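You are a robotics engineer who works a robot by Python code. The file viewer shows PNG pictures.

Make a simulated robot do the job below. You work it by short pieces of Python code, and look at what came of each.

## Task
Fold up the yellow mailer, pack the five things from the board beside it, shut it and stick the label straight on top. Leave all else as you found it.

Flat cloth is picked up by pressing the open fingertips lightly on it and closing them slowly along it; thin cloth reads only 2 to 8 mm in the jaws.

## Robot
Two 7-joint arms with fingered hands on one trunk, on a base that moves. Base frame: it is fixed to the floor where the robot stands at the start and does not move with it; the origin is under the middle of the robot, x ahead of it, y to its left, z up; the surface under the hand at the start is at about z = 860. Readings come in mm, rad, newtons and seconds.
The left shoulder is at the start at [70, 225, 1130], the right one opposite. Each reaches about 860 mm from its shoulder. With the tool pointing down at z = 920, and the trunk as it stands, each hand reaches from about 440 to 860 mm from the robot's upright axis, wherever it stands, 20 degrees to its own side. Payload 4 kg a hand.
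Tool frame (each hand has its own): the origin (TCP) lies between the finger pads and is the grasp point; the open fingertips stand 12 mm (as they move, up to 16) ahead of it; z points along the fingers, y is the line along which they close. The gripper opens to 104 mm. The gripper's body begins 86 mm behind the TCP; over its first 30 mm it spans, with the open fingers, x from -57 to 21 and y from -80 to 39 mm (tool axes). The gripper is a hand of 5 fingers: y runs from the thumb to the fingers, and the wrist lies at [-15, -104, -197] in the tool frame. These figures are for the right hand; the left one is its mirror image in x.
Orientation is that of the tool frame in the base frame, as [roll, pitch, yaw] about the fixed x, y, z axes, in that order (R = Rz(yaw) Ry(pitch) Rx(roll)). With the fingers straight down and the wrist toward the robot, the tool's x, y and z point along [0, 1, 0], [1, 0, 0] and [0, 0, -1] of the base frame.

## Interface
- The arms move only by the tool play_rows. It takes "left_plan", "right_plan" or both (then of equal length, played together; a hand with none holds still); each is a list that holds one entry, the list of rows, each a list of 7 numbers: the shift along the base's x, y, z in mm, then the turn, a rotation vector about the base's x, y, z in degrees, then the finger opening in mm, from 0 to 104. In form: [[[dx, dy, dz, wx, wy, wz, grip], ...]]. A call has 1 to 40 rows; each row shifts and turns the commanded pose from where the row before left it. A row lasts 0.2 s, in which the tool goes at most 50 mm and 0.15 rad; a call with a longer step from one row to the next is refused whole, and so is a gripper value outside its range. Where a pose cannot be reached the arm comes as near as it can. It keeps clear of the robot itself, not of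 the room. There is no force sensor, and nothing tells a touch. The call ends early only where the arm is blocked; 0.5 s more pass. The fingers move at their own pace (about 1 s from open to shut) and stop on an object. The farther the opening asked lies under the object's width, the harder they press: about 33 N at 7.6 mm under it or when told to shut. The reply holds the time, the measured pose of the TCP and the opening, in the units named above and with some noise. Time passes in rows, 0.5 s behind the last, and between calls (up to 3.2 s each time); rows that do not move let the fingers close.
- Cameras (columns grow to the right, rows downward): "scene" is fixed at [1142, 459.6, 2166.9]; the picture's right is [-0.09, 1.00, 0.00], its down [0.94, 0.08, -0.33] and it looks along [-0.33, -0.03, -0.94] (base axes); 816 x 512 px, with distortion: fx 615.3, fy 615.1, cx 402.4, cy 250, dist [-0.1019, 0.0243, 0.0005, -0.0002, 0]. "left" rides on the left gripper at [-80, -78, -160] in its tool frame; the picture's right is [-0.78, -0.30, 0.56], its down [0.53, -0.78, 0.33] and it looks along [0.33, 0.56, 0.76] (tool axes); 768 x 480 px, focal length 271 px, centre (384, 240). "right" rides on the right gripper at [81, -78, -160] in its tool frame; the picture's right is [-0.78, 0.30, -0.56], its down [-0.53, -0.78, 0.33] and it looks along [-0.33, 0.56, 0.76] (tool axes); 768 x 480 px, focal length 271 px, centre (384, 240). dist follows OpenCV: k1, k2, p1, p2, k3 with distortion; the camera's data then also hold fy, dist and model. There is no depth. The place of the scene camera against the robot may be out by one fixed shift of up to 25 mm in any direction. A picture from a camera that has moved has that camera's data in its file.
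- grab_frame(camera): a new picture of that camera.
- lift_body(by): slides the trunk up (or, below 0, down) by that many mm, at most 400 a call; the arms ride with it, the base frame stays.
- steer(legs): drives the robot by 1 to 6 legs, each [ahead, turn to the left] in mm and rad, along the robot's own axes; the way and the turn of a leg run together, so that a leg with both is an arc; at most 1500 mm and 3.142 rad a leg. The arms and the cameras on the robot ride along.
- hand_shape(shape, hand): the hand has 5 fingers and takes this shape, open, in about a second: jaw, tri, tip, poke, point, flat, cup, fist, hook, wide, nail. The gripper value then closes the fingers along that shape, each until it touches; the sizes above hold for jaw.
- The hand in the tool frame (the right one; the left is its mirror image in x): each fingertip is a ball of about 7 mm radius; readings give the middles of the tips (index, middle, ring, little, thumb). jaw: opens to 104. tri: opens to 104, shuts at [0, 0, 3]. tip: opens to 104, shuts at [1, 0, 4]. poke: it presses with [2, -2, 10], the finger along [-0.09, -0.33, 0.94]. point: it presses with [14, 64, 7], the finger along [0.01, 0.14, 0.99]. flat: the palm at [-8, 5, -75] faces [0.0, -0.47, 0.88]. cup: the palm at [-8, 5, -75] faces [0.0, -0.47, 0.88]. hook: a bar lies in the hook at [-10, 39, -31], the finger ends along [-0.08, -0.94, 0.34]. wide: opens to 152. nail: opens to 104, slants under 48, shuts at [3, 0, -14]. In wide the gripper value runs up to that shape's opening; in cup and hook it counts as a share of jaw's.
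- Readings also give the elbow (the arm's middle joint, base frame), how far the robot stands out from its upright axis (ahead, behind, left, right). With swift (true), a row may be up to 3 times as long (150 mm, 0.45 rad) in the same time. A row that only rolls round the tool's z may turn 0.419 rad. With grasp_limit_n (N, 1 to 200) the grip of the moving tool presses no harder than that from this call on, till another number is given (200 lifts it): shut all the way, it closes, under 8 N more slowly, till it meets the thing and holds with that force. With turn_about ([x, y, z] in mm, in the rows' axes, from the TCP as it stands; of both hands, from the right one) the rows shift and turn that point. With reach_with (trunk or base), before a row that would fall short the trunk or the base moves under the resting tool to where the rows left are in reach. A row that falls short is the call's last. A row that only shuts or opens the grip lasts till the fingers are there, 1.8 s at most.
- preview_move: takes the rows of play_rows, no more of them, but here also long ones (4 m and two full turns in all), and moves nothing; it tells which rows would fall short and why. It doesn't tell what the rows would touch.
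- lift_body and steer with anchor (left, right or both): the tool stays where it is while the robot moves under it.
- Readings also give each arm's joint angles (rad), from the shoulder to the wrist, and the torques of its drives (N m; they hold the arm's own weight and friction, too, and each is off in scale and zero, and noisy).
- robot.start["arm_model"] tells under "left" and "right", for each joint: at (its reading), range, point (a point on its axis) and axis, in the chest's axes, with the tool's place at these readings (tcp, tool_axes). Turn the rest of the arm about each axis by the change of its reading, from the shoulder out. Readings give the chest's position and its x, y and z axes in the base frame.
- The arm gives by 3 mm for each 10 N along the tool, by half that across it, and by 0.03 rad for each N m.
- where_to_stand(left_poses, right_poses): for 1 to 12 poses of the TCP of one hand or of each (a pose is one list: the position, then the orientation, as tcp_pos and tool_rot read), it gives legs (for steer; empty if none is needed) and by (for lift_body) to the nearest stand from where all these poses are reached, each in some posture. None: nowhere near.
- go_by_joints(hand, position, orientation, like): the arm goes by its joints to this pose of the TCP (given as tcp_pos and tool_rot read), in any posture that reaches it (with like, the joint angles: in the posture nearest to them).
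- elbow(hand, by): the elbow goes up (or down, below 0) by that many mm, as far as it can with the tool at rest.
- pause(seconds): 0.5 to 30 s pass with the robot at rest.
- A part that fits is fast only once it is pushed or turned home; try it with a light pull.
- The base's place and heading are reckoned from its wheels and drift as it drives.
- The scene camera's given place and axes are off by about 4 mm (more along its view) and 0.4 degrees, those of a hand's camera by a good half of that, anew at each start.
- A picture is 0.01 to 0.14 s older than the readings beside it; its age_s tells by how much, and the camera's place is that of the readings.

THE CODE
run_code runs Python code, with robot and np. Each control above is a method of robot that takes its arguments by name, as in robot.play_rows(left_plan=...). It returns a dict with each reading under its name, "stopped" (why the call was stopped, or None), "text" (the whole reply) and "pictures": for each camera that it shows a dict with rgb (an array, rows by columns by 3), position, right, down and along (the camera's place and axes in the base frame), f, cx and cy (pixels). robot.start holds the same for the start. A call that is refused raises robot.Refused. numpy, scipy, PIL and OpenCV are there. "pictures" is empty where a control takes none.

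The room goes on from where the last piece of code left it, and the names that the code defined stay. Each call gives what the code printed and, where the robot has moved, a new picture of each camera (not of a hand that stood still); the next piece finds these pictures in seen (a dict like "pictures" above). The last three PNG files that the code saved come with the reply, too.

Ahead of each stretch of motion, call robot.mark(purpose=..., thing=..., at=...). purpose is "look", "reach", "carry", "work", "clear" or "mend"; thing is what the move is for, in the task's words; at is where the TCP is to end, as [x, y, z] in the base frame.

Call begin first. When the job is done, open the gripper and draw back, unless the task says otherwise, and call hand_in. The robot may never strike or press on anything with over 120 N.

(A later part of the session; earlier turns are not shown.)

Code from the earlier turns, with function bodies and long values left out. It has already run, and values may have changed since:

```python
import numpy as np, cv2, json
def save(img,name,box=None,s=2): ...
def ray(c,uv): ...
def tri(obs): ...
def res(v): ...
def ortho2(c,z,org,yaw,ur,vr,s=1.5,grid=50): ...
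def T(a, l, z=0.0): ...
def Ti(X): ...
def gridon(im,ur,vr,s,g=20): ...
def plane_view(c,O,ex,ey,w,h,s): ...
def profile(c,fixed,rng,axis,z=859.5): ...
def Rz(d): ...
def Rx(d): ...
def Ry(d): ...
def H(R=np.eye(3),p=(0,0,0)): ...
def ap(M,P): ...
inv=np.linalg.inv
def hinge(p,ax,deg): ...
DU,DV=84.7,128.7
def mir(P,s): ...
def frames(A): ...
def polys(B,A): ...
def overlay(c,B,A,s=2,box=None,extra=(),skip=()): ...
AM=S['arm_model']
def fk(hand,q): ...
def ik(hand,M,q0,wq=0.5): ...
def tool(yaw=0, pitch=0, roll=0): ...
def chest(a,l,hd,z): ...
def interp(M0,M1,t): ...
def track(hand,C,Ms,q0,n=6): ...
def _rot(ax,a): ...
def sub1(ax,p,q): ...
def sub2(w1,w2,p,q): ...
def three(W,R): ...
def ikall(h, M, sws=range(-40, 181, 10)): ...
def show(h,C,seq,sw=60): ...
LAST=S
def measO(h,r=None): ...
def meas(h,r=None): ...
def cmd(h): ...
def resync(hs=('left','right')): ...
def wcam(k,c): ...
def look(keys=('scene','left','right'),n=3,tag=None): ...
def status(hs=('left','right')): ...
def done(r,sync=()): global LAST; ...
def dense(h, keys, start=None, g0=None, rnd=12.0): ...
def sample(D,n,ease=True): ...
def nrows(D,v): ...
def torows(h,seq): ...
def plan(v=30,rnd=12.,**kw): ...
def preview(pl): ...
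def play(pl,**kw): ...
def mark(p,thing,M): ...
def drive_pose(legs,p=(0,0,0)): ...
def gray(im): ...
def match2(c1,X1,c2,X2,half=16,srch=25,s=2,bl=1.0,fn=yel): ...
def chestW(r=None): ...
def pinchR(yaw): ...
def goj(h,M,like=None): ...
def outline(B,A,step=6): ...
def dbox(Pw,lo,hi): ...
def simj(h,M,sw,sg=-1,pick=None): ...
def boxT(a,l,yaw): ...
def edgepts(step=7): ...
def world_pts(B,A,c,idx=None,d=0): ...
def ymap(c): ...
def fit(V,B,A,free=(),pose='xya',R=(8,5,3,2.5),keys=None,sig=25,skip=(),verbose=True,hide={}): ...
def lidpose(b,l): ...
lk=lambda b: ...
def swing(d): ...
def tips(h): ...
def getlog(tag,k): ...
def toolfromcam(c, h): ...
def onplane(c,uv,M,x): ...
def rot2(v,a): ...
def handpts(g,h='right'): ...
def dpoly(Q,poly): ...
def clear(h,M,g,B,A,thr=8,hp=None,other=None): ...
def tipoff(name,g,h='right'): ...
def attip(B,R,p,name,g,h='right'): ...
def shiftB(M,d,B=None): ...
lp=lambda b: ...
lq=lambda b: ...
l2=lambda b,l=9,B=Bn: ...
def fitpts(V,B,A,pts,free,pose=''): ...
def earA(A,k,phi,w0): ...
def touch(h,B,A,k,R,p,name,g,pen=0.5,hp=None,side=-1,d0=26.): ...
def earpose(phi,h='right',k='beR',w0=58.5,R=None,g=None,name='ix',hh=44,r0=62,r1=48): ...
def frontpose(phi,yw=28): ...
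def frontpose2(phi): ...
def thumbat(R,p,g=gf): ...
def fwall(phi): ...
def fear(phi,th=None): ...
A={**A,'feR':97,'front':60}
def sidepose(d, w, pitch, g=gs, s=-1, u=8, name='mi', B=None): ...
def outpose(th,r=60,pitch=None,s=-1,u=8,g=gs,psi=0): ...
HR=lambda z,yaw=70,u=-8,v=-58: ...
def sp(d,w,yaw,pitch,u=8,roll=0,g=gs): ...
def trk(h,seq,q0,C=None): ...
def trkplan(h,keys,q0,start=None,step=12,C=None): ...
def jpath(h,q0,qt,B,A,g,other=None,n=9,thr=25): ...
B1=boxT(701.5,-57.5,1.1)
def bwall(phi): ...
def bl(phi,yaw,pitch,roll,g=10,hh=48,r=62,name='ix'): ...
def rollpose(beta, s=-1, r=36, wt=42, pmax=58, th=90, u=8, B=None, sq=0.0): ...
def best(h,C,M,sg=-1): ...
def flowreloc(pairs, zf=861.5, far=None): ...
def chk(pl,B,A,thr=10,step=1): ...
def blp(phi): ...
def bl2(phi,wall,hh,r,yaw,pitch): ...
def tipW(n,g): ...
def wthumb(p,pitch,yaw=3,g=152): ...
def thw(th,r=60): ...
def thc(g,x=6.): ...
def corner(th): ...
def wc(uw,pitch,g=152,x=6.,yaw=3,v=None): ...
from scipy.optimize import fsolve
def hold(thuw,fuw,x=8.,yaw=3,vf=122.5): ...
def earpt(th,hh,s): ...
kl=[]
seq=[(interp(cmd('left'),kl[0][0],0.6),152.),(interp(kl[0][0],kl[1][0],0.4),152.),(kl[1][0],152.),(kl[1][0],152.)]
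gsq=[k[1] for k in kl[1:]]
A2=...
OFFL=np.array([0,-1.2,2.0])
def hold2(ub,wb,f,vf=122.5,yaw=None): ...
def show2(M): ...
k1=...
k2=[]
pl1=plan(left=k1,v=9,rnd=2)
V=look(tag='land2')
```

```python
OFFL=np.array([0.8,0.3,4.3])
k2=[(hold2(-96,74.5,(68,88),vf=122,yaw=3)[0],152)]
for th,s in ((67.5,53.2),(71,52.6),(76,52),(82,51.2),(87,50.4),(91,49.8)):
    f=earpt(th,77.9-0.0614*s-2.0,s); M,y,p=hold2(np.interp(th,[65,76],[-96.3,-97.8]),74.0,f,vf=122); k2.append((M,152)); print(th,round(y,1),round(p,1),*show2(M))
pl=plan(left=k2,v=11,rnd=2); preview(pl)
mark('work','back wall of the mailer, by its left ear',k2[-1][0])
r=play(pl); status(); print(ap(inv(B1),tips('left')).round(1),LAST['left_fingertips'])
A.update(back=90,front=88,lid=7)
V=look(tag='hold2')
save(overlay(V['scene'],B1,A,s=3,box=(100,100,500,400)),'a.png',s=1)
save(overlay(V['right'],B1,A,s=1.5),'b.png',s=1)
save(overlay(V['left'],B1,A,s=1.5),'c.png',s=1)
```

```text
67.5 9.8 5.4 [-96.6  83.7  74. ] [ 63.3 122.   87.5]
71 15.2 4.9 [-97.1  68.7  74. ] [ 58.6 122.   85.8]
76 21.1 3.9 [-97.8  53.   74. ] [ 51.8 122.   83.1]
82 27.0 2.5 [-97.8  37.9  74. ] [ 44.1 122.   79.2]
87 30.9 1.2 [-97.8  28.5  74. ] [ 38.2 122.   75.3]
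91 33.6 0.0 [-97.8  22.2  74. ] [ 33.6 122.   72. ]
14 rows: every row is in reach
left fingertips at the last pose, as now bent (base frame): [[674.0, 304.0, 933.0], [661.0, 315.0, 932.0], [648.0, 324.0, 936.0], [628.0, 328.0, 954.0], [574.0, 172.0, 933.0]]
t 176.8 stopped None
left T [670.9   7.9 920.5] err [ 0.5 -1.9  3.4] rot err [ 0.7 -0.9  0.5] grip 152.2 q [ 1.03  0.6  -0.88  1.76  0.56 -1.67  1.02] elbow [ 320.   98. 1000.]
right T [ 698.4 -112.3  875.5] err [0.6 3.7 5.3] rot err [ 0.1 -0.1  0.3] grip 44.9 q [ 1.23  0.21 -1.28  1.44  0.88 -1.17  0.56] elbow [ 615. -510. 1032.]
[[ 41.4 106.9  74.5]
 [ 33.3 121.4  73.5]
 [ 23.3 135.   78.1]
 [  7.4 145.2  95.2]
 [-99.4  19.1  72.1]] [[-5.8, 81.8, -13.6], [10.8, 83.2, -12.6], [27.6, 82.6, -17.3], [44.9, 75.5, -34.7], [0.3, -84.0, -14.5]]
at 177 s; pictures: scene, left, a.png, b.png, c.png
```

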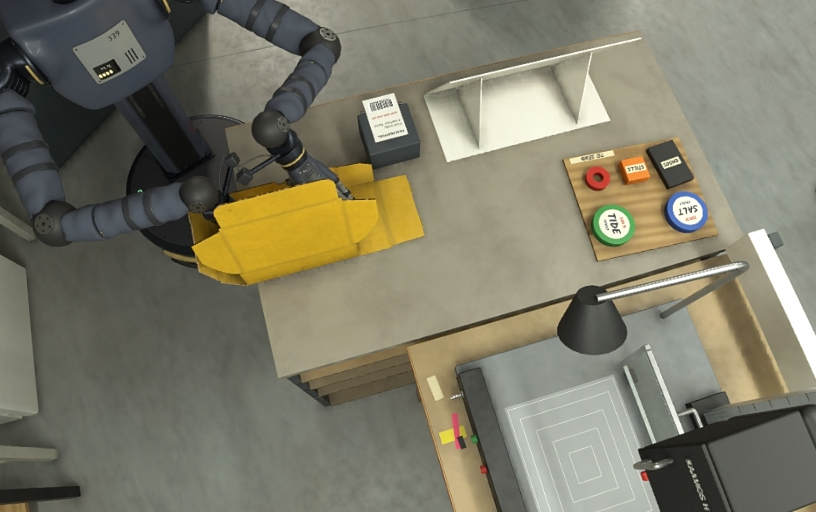

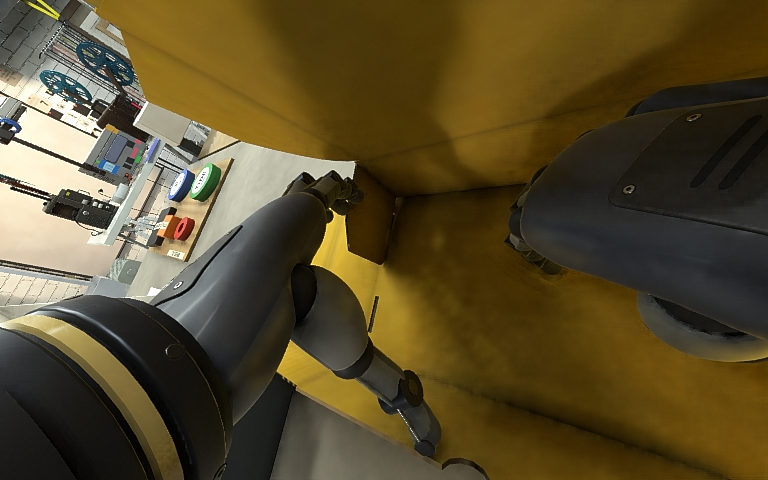

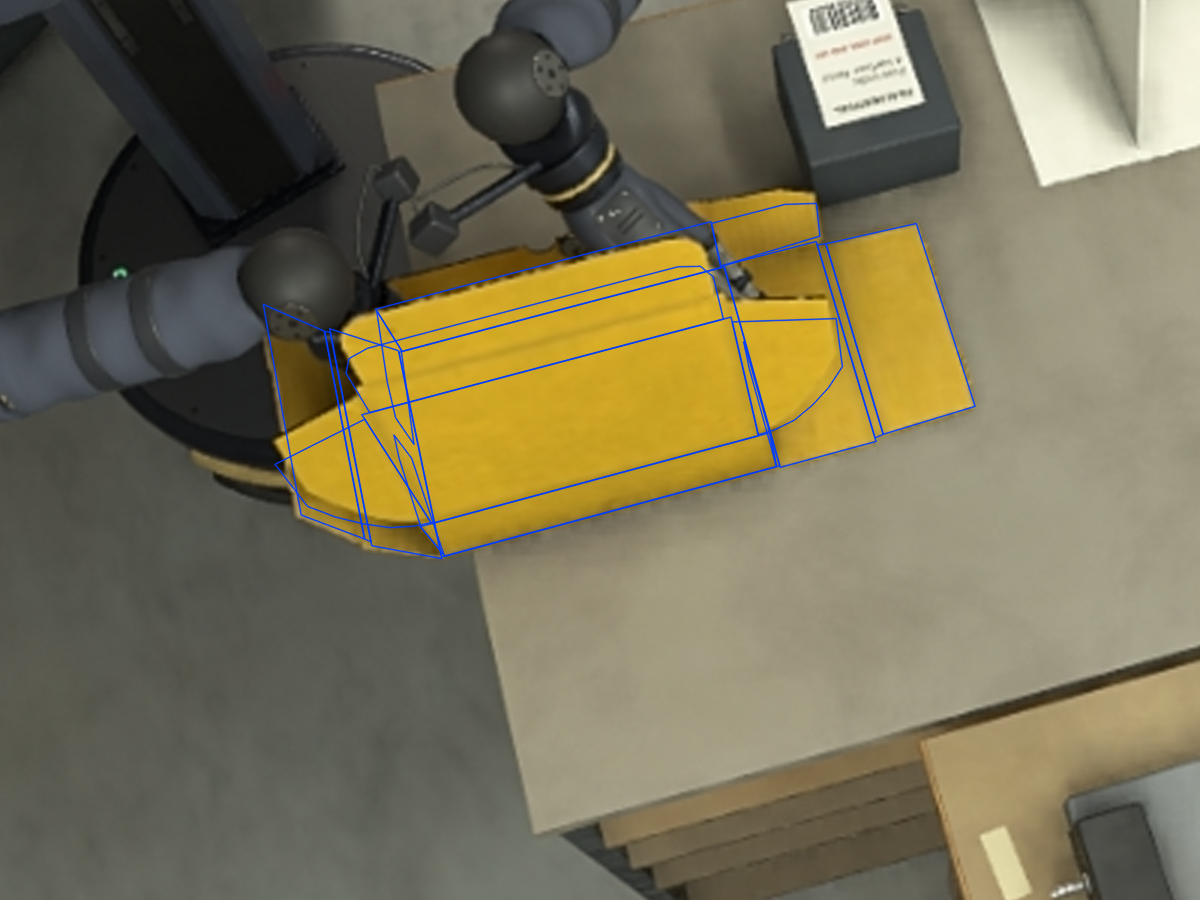

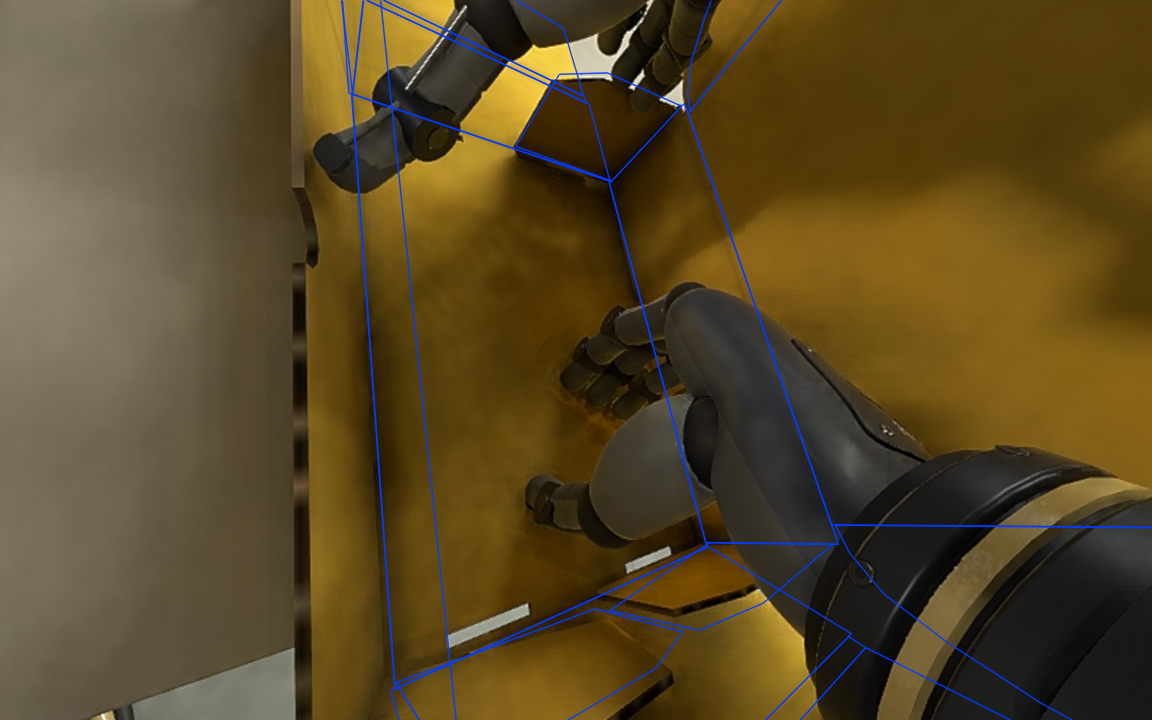

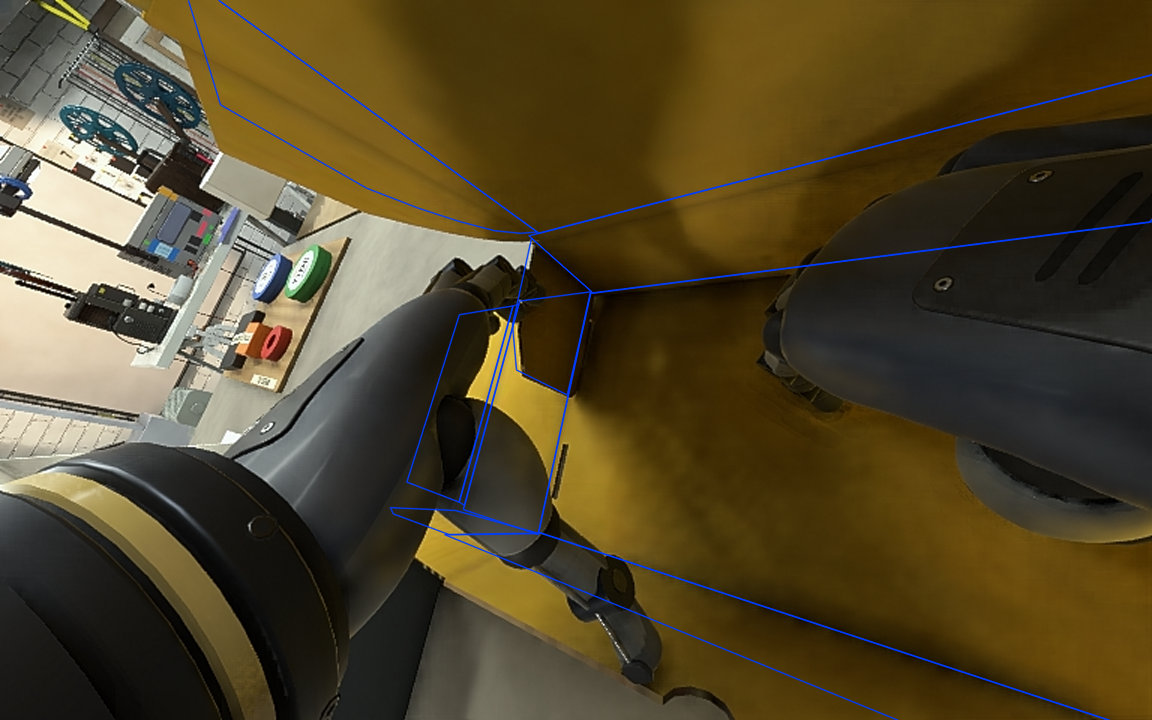

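```python
A.update(back=93,front=68)
B2,A2=fitpts(V,B1,A,[('scene','dustR',(295,-183.3),(100+275/3-.33,100+440/3-.33)),('scene','dustL',(295,183.3),(100+826/3-.33,100+299/3-.33)),('right','beL',(141.7,206),(553/1.5,82/1.5)),('right','beL',(93,207),(517/1.5,148/1.5)),('right','beR',(141.7,-206),(676/1.5,611/1.5)),('right','beR',(93,-207),(602/1.5,594/1.5)),('right','feR',(-141.7,-206),(670/1.5,678/1.5)),('scene','feL',(-153,183),(100+781/3-.33,100+188/3-.33)),('right','front',(-159.2,14),(298/1.5,186/1.5))],['back','lid','beL','beR','front','feR'])
MI=np.array([10.5,81.4,-11.7]); fcmd=ap(inv(B1)@cmd('left'),MI); print(fcmd.round(1))
def piv(yaw,pitch,d=(0,0,0)): return B1@H(tool(yaw,pitch,0),fcmd+np.array(d))@H(p=-MI)
TH=[(np.array([0,-83.3,-13.8]),7),(np.array([0,-66,-24.5]),8),(np.array([0,-48,-53.]),9.5)]
def thumbwall(M,off=(0.3,-1.5,3.4)):
    # angle at which the front wall's top corner meets the thumb, and where on the thumb (0 tip, 1 joint, 2 root)
    Mb=inv(B1)@shiftB(M,off,B1); S=np.linspace(0,2,41); Pn=np.array([ap(Mb,TH[int(min(s,1.999))][0]*(1-(s-int(min(s,1.999))))+TH[int(min(s,1.999))+1][0]*(s-int(min(s,1.999)))) for s in S]); R=np.interp(S,[0,1,2],[7,8,9.5])
    for th in np.arange(100,50,-0.25):
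        d=np.linalg.norm(Pn[:,[0,2]]-corner(th),axis=1)-R
        if d.min()<0: return th,S[d.argmin()].round(2),Pn[d.argmin()].round(),Pn[0].round()
    return None,Pn[0].round()
for y,p in ((33.6,0),(28,-6),(3,-3),(3,2),(3,4),(10,5.5),(16,6.5),(20,7),(23,7),(25,7)): print(y,p,thumbwall(piv(y,p)),[x for x in clear('left',piv(y,p),104,B1,A2,thr=25,other=('right',meas('right'),44)).split() if x[:3] in('OTH','lid','tuc','dus')])
```

```text
box [701.5 -57.5 861.2] rpy [0.  0.  1.1] {'back': 93.7, 'lid': 8.2, 'beL': 91.8, 'beR': 88.9, 'front': 68.9, 'feR': 88.6} res [-1.2  0.5  1.  -0.7 -1.5 -0.3 -2.3  1.3  1.8 -0.4  0.  -0.1 10.2 -2.2 -1.1 -2.1 -2.5 -8.6]
[ 32.8 121.7  67.7]
Traceback (most recent call last):
  File "code101", line 13, in <module>
    for y,p in ((33.6,0),(28,-6),(3,-3),(3,2),(3,4),(10,5.5),(16,6.5),(20,7),(23,7),(25,7)): print(y,p,thumbwall(piv(y,p)),[x for x in clear('left',piv(y,p),104,B1,A2,thr=25,other=('right',meas('right'),44)).split() if x[:3] in('OTH','lid','tuc','dus')])
                                                                                                                                       ~~~~~^^^^^^^^^^^^^^^^^^^^^^^^^^^^^^^^^^^^^^^^^^^^^^^^^^^^^^^^^^^^^^^^^^^
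  File "code29", line 30, in clear
    d=dpoly(ap(inv(B@F[k]),Wp),PAN[k])-Rn; out[k]=d
      ~~~~~^^^^^^^^^^^^^^^^^^^^^^^^^^^
  File "code29", line 25, in dpoly
    return np.hypot(np.where(ins,0,d),np.maximum(np.abs(Q[:,2])-TH/2,0))
                                                                ~~^~
TypeError: unsupported operand type(s) for /: 'list' and 'int'
at 177 s; pictures: none, as the robot has not moved
```

```python
THB=TH; TH=2.7
save(V['right']['rgb'],'a.png',box=(170,80,300,200),s=7)
save(V['left']['rgb'],'b.png',box=(380,400,510,480),s=7)
X,e=tri([(V['right'],(298/1.5,187/1.5)),(V['left'],(663/1.5,697/1.5))]); p=ap(inv(B1),X); print(p.round(1),e,np.hypot(p[0]+DU,p[2]),np.degrees(np.arctan2(p[2],-p[0]-DU)))
X,e=tri([(V['right'],(347/1.5,165/1.5)),(V['left'],(640/1.5,655/1.5))]); print('thumb',ap(inv(B1),X).round(1),e)
```

```text
[-110.2   12.5   65.4] [array([1.3, 1.8]), array([-1.3,  0.8])] 70.22079033347889 68.68230112973359
thumb [-99.6  19.2  71.1] [array([0.1, 0.1]), array([-0.1,  0.1])]
at 177 s; pictures: a.png, b.png
```

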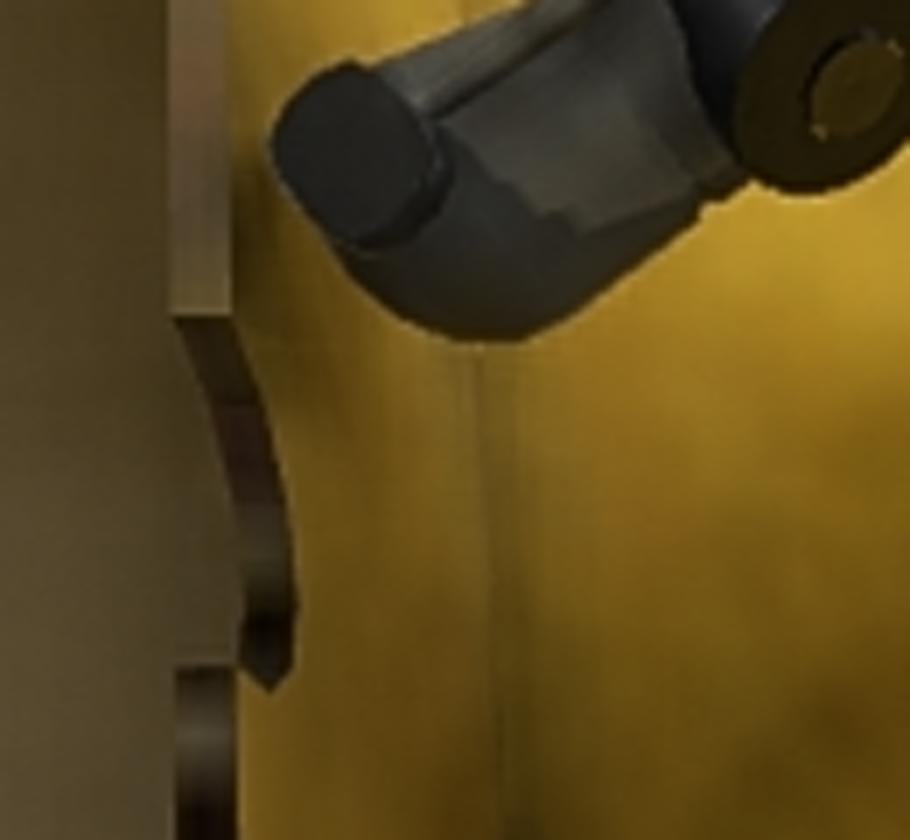

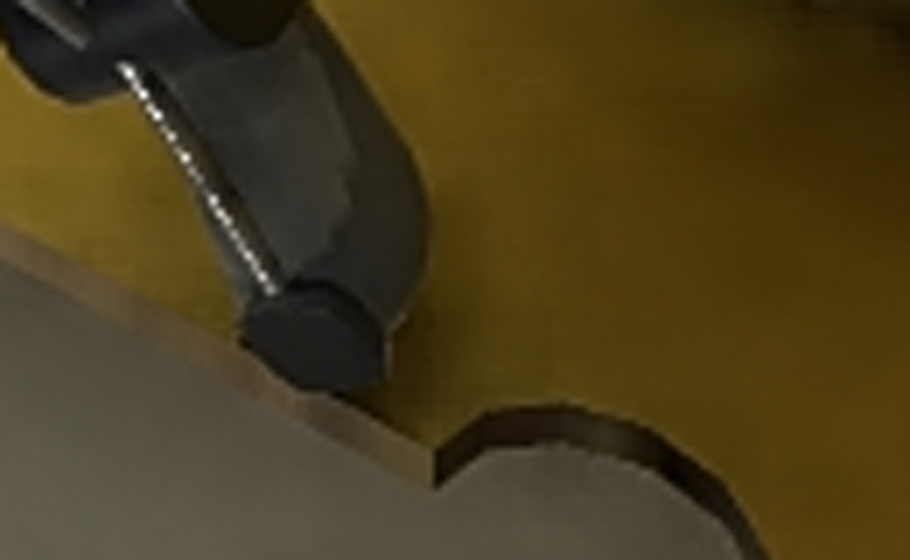

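```python
def corner(th): 
    a=np.radians(th); return np.array([-DU-70.5*np.cos(a)-1.35*np.sin(a),70.5*np.sin(a)-1.35*np.cos(a)])
def thumbwall(M,off=(0.3,-1.5,3.4)):
    Mb=inv(B1)@shiftB(M,off,B1); S=np.linspace(0,2,41); Pc=ap(Mb,np.array([t[0] for t in THB])); Pn=np.c_[[np.interp(S,[0,1,2],Pc[:,j]) for j in range(3)]].T; R=np.interp(S,[0,1,2],[7,8,9.5])
    for th in np.arange(100,50,-0.25)[::-1]:
        pass
    ds=[(np.linalg.norm(Pn[:,[0,2]]-corner(th),axis=1)-R) for th in np.arange(100,50,-0.25)]
    for th,d in zip(np.arange(100,50,-0.25),ds):
        if d.min()<0: return th,S[d.argmin()].round(2),Pn[d.argmin()].round(),Pn[0].round()
    return None,Pn[0].round()
A.update(back=93.5,lid=8,beL=92,beR=89,front=69,feR=89)
for y,p in ((33.6,0),(28,-5),(3,-2),(3,2),(3,4),(3,5),(10,7),(16,8),(20,8.5),(23,8.5),(25,8.5)): print(y,p,thumbwall(piv(y,p)),[x for x in clear('left',piv(y,p),104,B1,A,thr=25,other=('right',meas('right'),44)).split() if x[:3] in('OTH','lid','tuc','dus')])
```

```text
33.6 0 (np.float64(86.75), np.float64(0.3), array([-94.,  23.,  76.]), array([-98.,  20.,  73.])) ['OTHER:cam15']
28 -5 (None, array([-107.,   34.,   88.])) []
3 -2 (None, array([-131.,  101.,   79.])) []
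3 2 (None, array([-131.,  101.,   67.])) []
3 4 (np.float64(66.75), np.float64(0.75), array([-118.,  102.,   71.]), array([-131.,  101.,   62.])) []
3 5 (np.float64(72.25), np.float64(1.0), array([-114.,  102.,   71.]), array([-130.,  101.,   59.])) []
10 7 (np.float64(78.25), np.float64(1.2), array([-108.,   85.,   72.]), array([-126.,   81.,   53.])) ['OTHER:cam13']
16 8 (np.float64(83.5), np.float64(1.35), array([-101.,   71.,   74.]), array([-121.,   65.,   50.])) ['OTHER:cam-6']
20 8.5 (np.float64(87.25), np.float64(1.4), array([-97.,  62.,  74.]), array([-117.,   55.,   49.])) ['OTHER:cam-15']
23 8.5 (np.float64(90.0), np.float64(1.4), array([-94.,  55.,  74.]), array([-113.,   47.,   49.])) ['OTHER:cam-19']
25 8.5 (np.float64(91.75), np.float64(1.4), array([-91.,  51.,  74.]), array([-110.,   42.,   49.])) ['OTHER:cam-20']
at 177 s; pictures: none, as the robot has not moved
```

```python
def piv(yaw,pitch,roll=0,d=(0,0,0)): return B1@H(tool(yaw,pitch,roll),fcmd+np.array(d))@H(p=-MI)
for y,p,ro in ((33.6,0,0),(28,-5,-3),(4,-2,-10),(3,2,-12),(3,4.5,-14),(3,5.5,-14),(10,7,-14),(16,7.5,-14),(20,7.5,-14),(22,7.5,-14),(24,7.5,-14)): print(y,p,ro,thumbwall(piv(y,p,ro)),[x for x in clear('left',piv(y,p,ro),104,B1,A,thr=30,other=('right',meas('right'),44)).split() if x[:3] in('OTH','lid','tuc','dus')])
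ks=[(piv(30,-4.5,-2,(0,0,-1)),152),(piv(18,-5,-7,(0,0,-1)),152),(piv(4,-2.5,-11,(0,0,-1)),152),(piv(2,3,-13,(0,0,-1)),152),(piv(4,5.5,-14,(0,0,-1)),152),(piv(11,7,-14,(0,0,-1)),152),(piv(21,7.5,-14,(0,0,-1.5)),152)]
Q,E=trkplan('left',ks,LAST['left_joint angles']); print(E.max(),Q.min(0).round(2),Q.max(0).round(2),np.array(AM['left']['range']).round(2).tolist())
```

```text
33.6 0 0 (np.float64(86.75), np.float64(0.3), array([-94.,  23.,  76.]), array([-98.,  20.,  73.])) ['OTHER:cam15']
28 -5 -3 (None, array([-107.,   34.,   88.])) []
4 -2 -10 (None, array([-130.,   99.,   81.])) []
3 2 -12 (None, array([-131.,  102.,   70.])) []
3 4.5 -14 (None, array([-131.,  102.,   63.])) []
3 5.5 -14 (np.float64(71.25), np.float64(1.0), array([-114.,  105.,   72.]), array([-131.,  102.,   60.])) []
10 7 -14 (np.float64(76.5), np.float64(1.15), array([-110.,   89.,   72.]), array([-127.,   82.,   56.])) []
16 7.5 -14 (np.float64(80.75), np.float64(1.2), array([-105.,   75.,   73.]), array([-122.,   66.,   54.])) []
20 7.5 -14 (np.float64(83.75), np.float64(1.2), array([-101.,   65.,   73.]), array([-118.,   55.,   54.])) ['OTHER:cam28']
22 7.5 -14 (np.float64(85.5), np.float64(1.2), array([-99.,  60.,  73.]), array([-115.,   50.,   54.])) ['OTHER:cam23']
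24 7.5 -14 (np.float64(87.25), np.float64(1.2), array([-97.,  56.,  73.]), array([-113.,   45.,   54.])) ['OTHER:cam19']
0.0003045615179142781 [ 0.77  0.61 -0.86  1.64  0.64 -1.65  0.33] [ 1.04  0.82 -0.61  1.85  1.12 -1.17  0.96] [[-1.15, 2.97], [-0.4, 2.57], [-2.57, 2.57], [0.03, 2.51], [-2.86, 2.86], [-2.01, 2.01], [-3.0, 3.0]]
at 177 s; pictures: none, as the robot has not moved
```

```python
dd=(0,0.5,-1)
ks=[(piv(31,-4,-2,dd),152),(piv(18,-4.5,-7,dd),152),(piv(4,-1.5,-11,dd),152),(piv(2,4.5,-13,dd),152),(piv(5,6.5,-14,dd),152),(piv(12,7.8,-14,dd),152),(piv(22,8.2,-14,dd),152)]
print(thumbwall(ks[-1][0]))
pl=plan(left=ks,v=20,rnd=3); preview(pl)
print(np.array([ap(inv(B1)@M,MI) for M,g in pl['left']]).round(1).tolist())
# keep the fingertip exactly on its spot in every row
pl['left']=[(H(p=ap(B1,fcmd+np.array(dd)*min(1,(i+1)/2))-ap(M,MI))@M,g) for i,(M,g) in enumerate(pl['left'])]
mark('mend','front wall of the mailer, which slipped from under the thumb',ks[-1][0])
r=play(pl); status(); print(ap(inv(B1),tips('left')).round(1),LAST['left_fingertips'])
A.update(front=88)
V=look(tag='hold3')
save(overlay(V['scene'],B1,A,s=3,box=(100,100,500,400)),'a.png',s=1)
save(overlay(V['right'],B1,A,s=1.5),'b.png',s=1)
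save(overlay(V['left'],B1,A,s=1.5),'c.png',s=1)
```

```text
(np.float64(86.5), np.float64(1.3), array([-98.,  62.,  73.]), array([-115.,   50.,   51.]))
15 rows: every row is in reach
left fingertips at the last pose, as now bent (base frame): [[671.0, 302.0, 936.0], [661.0, 315.0, 931.0], [649.0, 327.0, 931.0], [628.0, 337.0, 943.0], [547.0, 194.0, 911.0]]
[[32.9, 122.0, 67.3], [32.9, 122.2, 66.7], [33.2, 122.5, 66.5], [33.2, 122.4, 66.5], [32.9, 122.2, 66.6], [33.4, 122.4, 66.5], [33.4, 122.3, 66.5], [32.9, 122.2, 66.6], [33.0, 122.2, 66.7], [32.9, 122.2, 66.7], [33.0, 122.2, 66.7], [32.9, 122.2, 66.7], [33.1, 122.3, 66.7], [33.0, 122.3, 66.7], [32.8, 122.2, 66.7]]
t 180.4 stopped None
left T [660.5  24.4 919.7] err [-4.2  0.8 12.2] rot err [-1.2  0.5 -0.7] grip 151.0 q [ 0.81  0.77 -0.65  1.85  0.76 -1.27  0.81] elbow [250. 124. 973.]
right T [ 697.2 -110.3  875.2] err [-1.2  5.2  5. ] rot err [ 0.3 -0.3  0.2] grip 44.5 q [ 1.23  0.21 -1.28  1.44  0.87 -1.17  0.56] elbow [ 613. -513. 1028.]
[[  35.3  109.6   83. ]
 [  31.4  125.    78.1]
 [  24.4  141.    78.4]
 [   9.2  157.5   91.5]
 [-119.6   57.1   61.7]] [[-5.8, 81.8, -13.6], [10.8, 83.2, -12.6], [27.6, 82.6, -17.3], [44.3, 76.1, -36.1], [1.9, -82.9, -14.4]]
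at 180 s; pictures: scene, left, a.png, b.png, c.png
```

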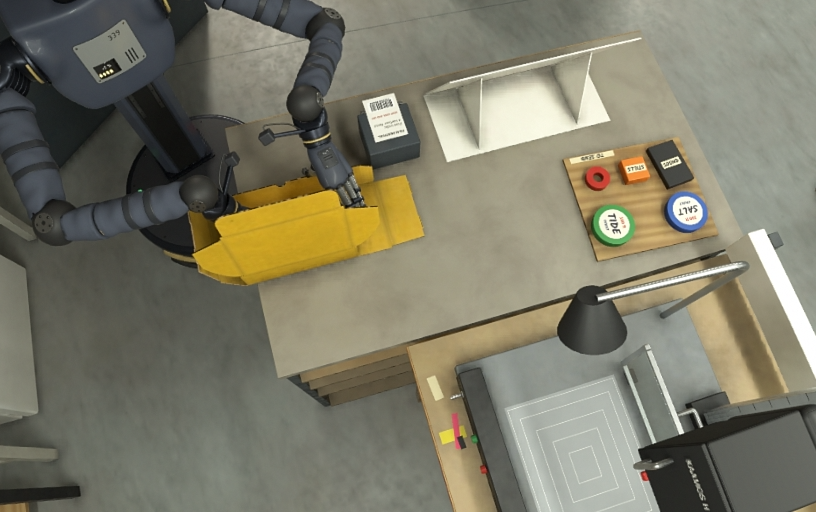

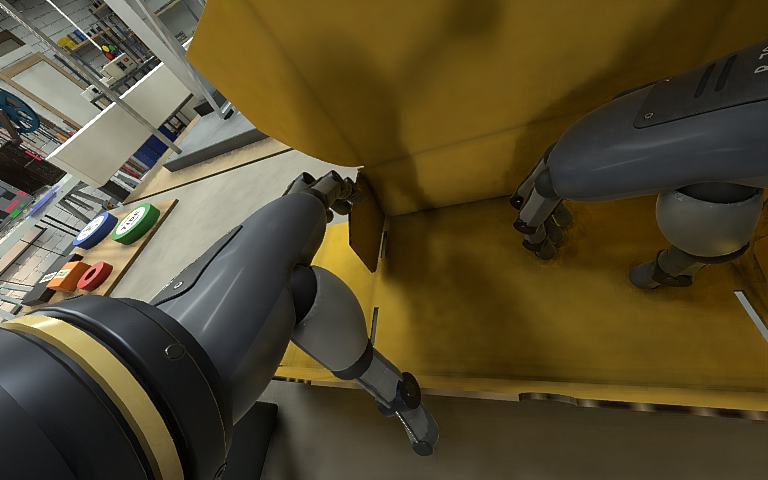

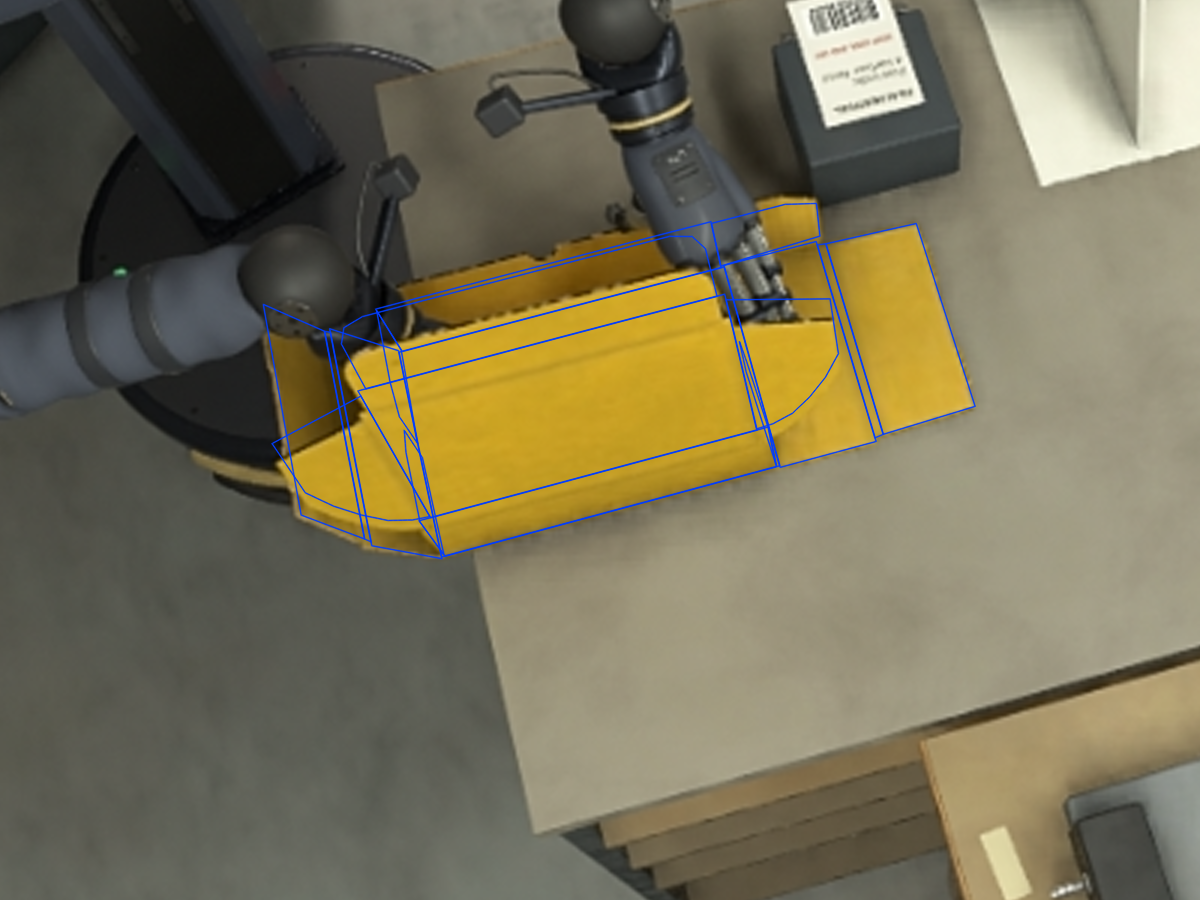

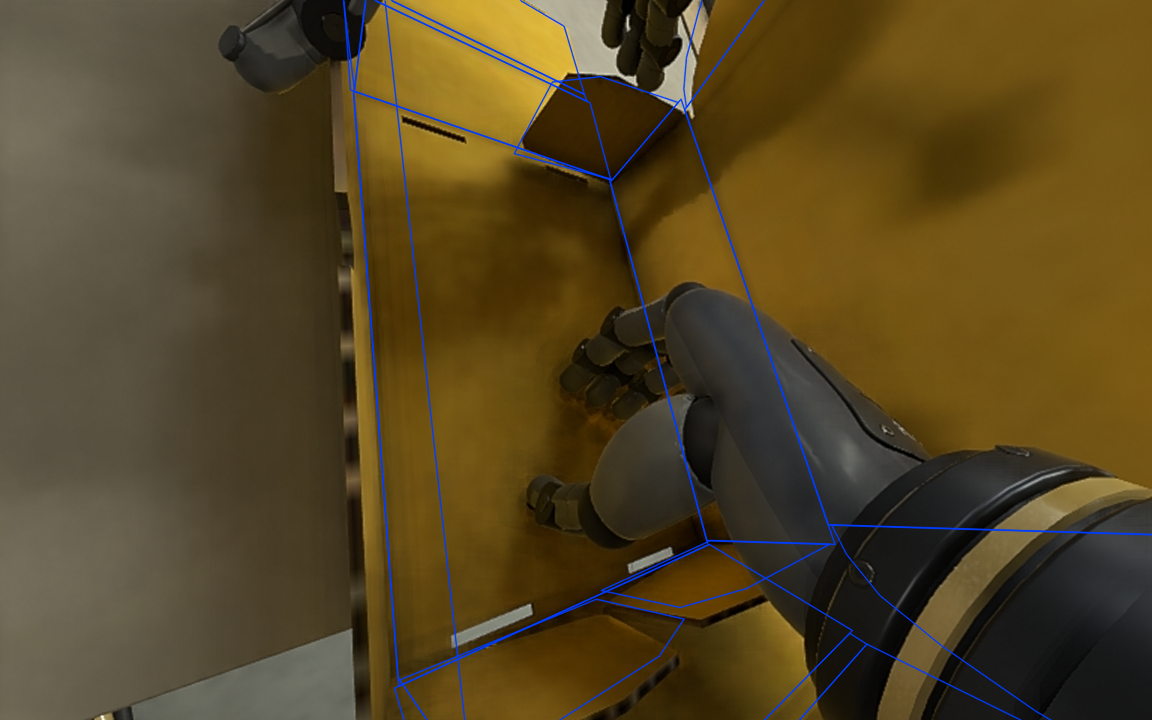

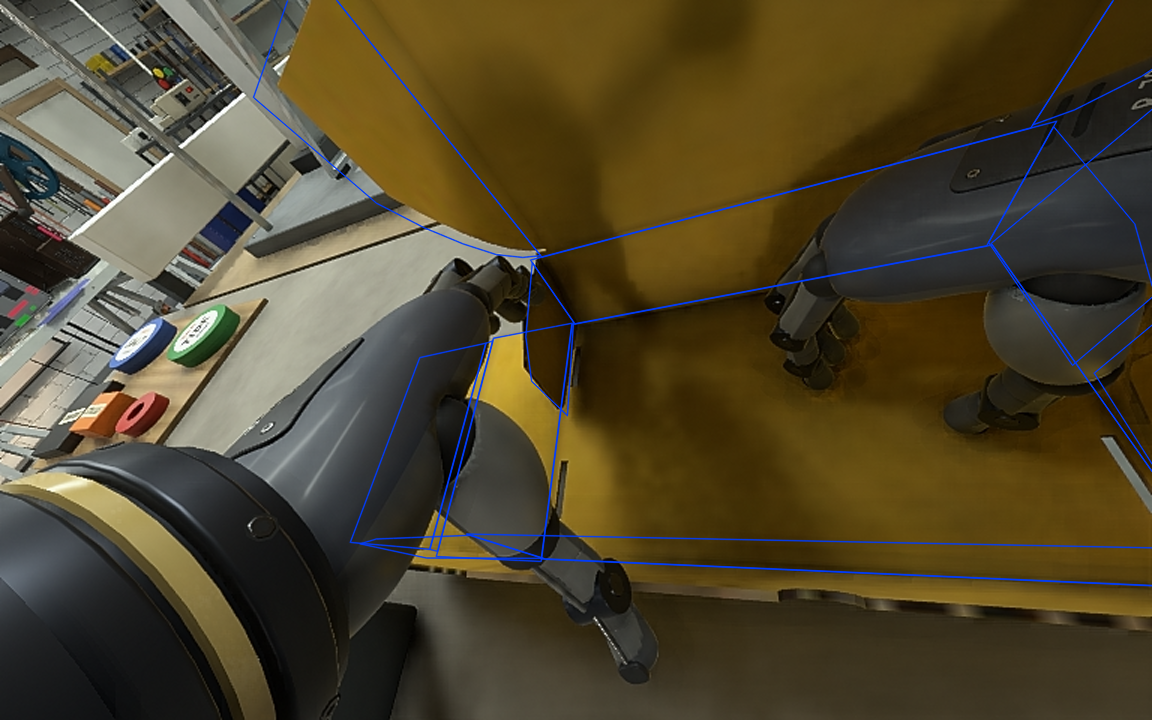

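```python
for y,p in ((22,5),(26,4),(29,3.5),(31,3.3)): print(y,p,thumbwall(piv(y,p,-12,dd)))
ks=[(piv(22,5,-13,dd),152),(piv(26,3.9,-12,dd),152),(piv(31,3.2,-12,dd),152)]
pl=plan(left=ks,v=8,rnd=2)
pl['left']=[(H(p=ap(B1,fcmd+np.array(dd))-ap(M,MI))@M,g) for M,g in pl['left']]
mark('mend','front wall of the mailer, to stand it upright',ks[-1][0])
r=play(pl); status(); print(ap(inv(B1),tips('left')).round(1),LAST['left_fingertips'])
V=look(tag='hold4')
save(overlay(V['scene'],B1,A,s=3,box=(100,100,500,400)),'a.png',s=1)
save(overlay(V['right'],B1,A,s=1.5),'b.png',s=1)
save(overlay(V['left'],B1,A,s=1.5),'c.png',s=1)
```

```text
22 5 (np.float64(84.0), np.float64(1.05), array([-101.,   59.,   73.]), array([-116.,   50.,   60.]))
26 4 (np.float64(86.75), np.float64(1.0), array([-97.,  49.,  74.]), array([-110.,   40.,   63.]))
29 3.5 (np.float64(89.5), np.float64(1.0), array([-93.,  42.,  76.]), array([-106.,   32.,   64.]))
31 3.3 (np.float64(91.25), np.float64(1.0), array([-90.,  38.,  76.]), array([-103.,   27.,   65.]))
t 182.7 stopped None
left T [669.8  12.3 920. ] err [-0.7  0.4  5.9] rot err [-0.1 -0.7  0.1] grip 151.3 q [ 0.87  0.67 -0.7   1.83  0.62 -1.47  0.99] elbow [285. 110. 969.]
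right T [ 698.1 -110.6  875. ] err [-0.3  5.2  4.8] rot err [ 0.4 -0.2  0.2] grip 42.7 q [ 1.23  0.21 -1.28  1.44  0.87 -1.17  0.56] elbow [ 614. -513. 1027.]
[[  40.2  109.7   78.4]
 [  34.1  124.    74.3]
 [  23.8  138.9   74.8]
 [   6.4  154.6   89.5]
 [-103.7   30.    68.1]] [[-5.8, 81.8, -13.6], [10.1, 83.7, -12.8], [27.6, 82.6, -17.3], [46.2, 76.7, -36.9], [0.1, -82.9, -14.8]]
at 183 s; pictures: scene, left, a.png, b.png, c.png
```

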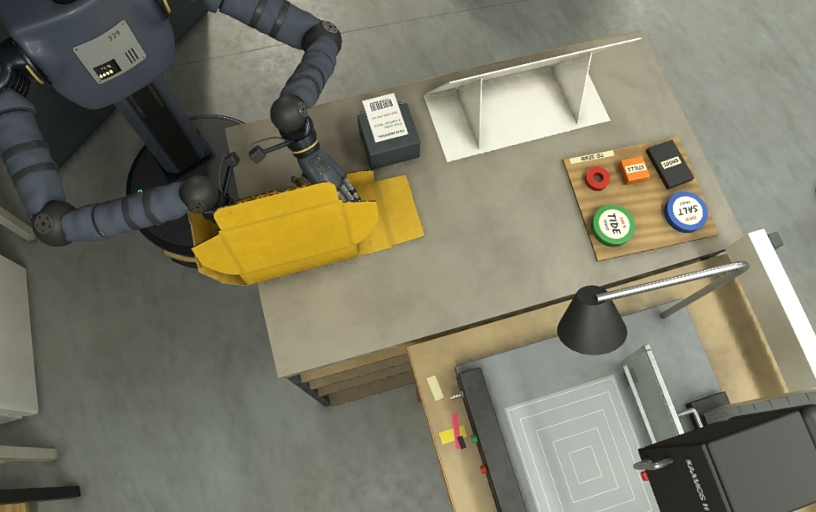

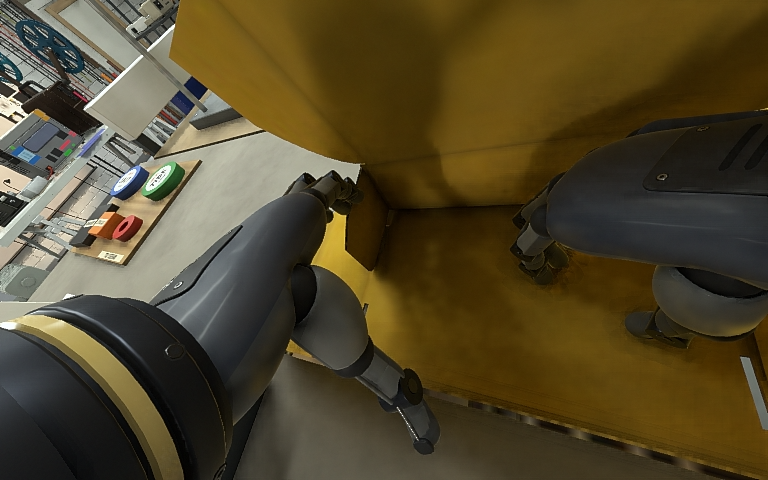

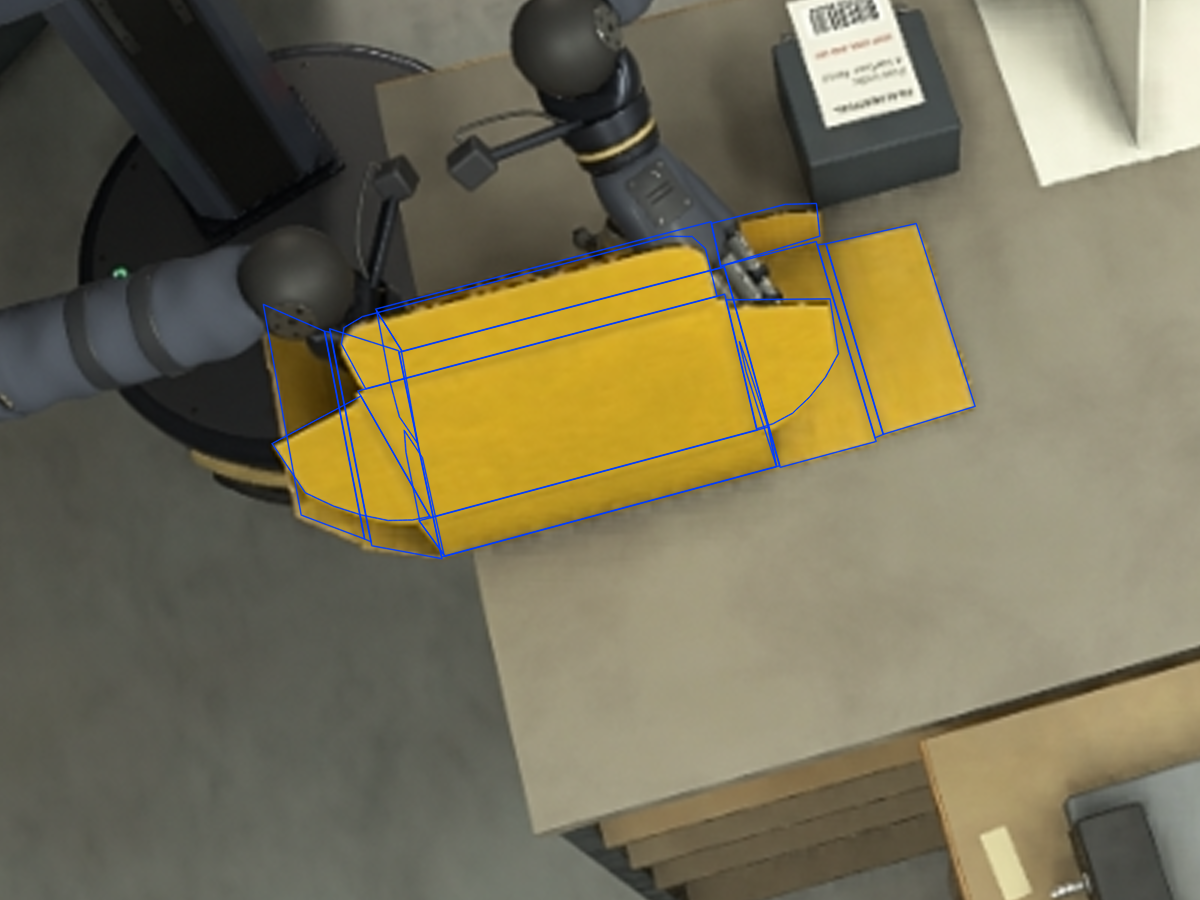

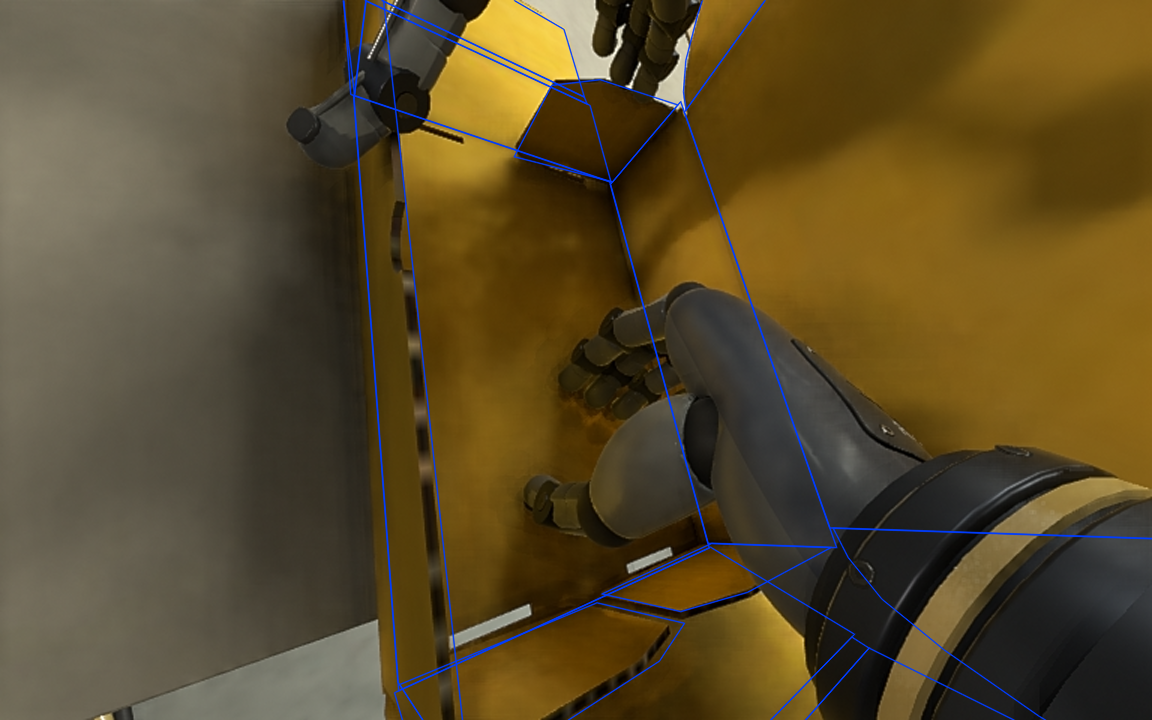

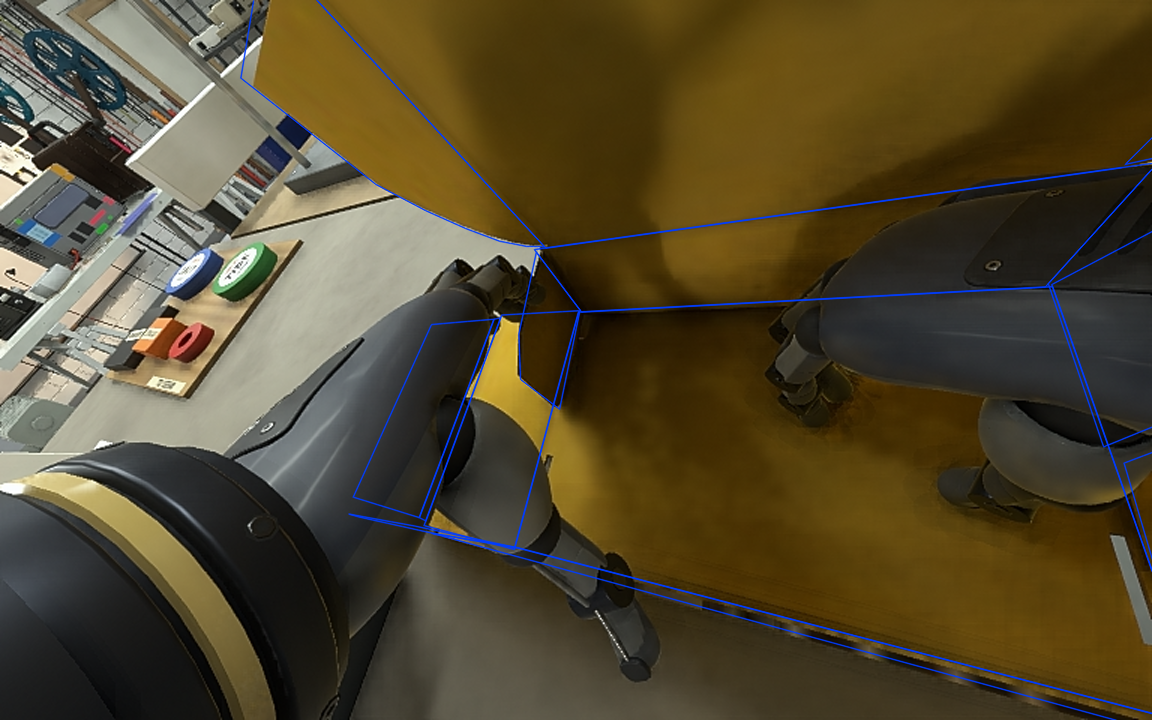

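```python
ML=piv(31,6.2,-12,(2.5,0.5,3.8))
print(ap(inv(B1)@ML,MI).round(1),ap(inv(B1)@ML,THB[0][0]).round(1))
A.update(back=87,front=89,outR=61,brR=4,inR=5)
RP=[(62,9),(72,16),(81,32),(87,55),(90,80)]
M0,g0,p0=rollpose(9,th=62)
kr=[(HR(75,57,u=-8,v=-62),46),(B1@H(tool(64,8,0),(-12,-90,155)),48),(B1@H(tool(76,25,0),(-8,-165,205)),50),(B1@H(tool(88,48,0),(-4,-238,165)),53),(shiftB(M0,(0,-18,8),B1),53)]
pl=plan(right=kr,v=30)
for i,(M,g) in enumerate(pl['right']): print(i,ap(inv(B1),M[:3,3]).round(),clear('right',M,g,B1,A,thr=22,other=('left',meas('left'),104)))
preview(pl)
for th,be in RP+[(90,110),(90,140),(90,180)]:
    M,g,p=rollpose(be,th=th); print(th,be,clear('right',M,g,B1,{**A,'outR':th,'brR':be/2,'inR':be/2},thr=30,other=('left',meas('left'),104)),'| L',clear('left',meas('left'),104,B1,{**A,'outR':th,'brR':be/2,'inR':be/2},thr=60).count('inR'))
Q,E=trkplan('right',kr+[(rollpose(be,th=th)[0],50) for th,be in RP+[(90,110),(90,140),(90,180)]],LAST['right_joint angles']); print(E.max(),Q.min(0).round(2),Q.max(0).round(2))
```

```text
[ 35.3 122.2  71.5] [-100.3   29.2   57.9]
0 [ -6. -59.  21.] base:miT5 table:miT8 OTHER:cam22
1 [ -7. -60.  43.] OTHER:cam14
2 [ -8. -62.  70.] OTHER:cam11
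3 [ -9. -69.  96.] 
4 [-10. -79. 122.] 
5 [-11. -89. 147.] 
6 [ -11. -107.  166.] 
7 [ -10. -129.  181.] 
8 [  -9. -152.  196.] 
9 [  -8. -173.  199.] 
10 [  -6. -193.  190.] 
11 [  -5. -212.  179.] 
12 [  -4. -230.  168.] 
13 [  -4. -235.  147.] 
14 [  -3. -232.  120.] inR:miT7
15 [  -3. -229.   99.] inR:miT9
16 [  -3. -228.   86.] inR:miT12
17 rows: every row is in reach
right fingertips at the last pose, as now bent (base frame): [[737.0, -7.0, 970.0], [754.0, -2.0, 970.0], [770.0, 1.0, 972.0], [788.0, -1.0, 981.0], [754.0, -36.0, 921.0]]
62 9 brR:miT30 inR:miT0 | L 0
72 16 brR:miT30 inR:miT0 | L 0
81 32 outR:thT23 brR:thT25 inR:miT0 dustR:liP30 | L 0
87 55 feR:thT8 beR:thT11 outR:thT4 brR:thT17 inR:miT0 dustR:liP27 | L 0
90 80 feR:thT1 beR:thT5 outR:thT-0 brR:thT21 inR:miT0 dustR:liP27 | L 0
90 110 lid:liP29 feR:thT2 beR:thT6 outR:thT1 brR:thM18 inR:miT0 dustR:liP26 | L 0
90 140 lid:liP27 feR:thT2 beR:thT6 outR:thT0 brR:thM13 inR:miT0 dustR:liP27 | L 0
90 180 base:miT30 lid:palm28 feR:thT1 beR:thT5 outR:thT-0 brR:thM4 inR:miT0 dustR:wrist25 | L 0
0.0006537247321577727 [ 0.44  0.23 -1.27  1.36  0.89 -1.34 -1.26] [ 1.37  0.84 -0.38  1.91  2.15 -0.7   0.56]
at 183 s; pictures: scene
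```

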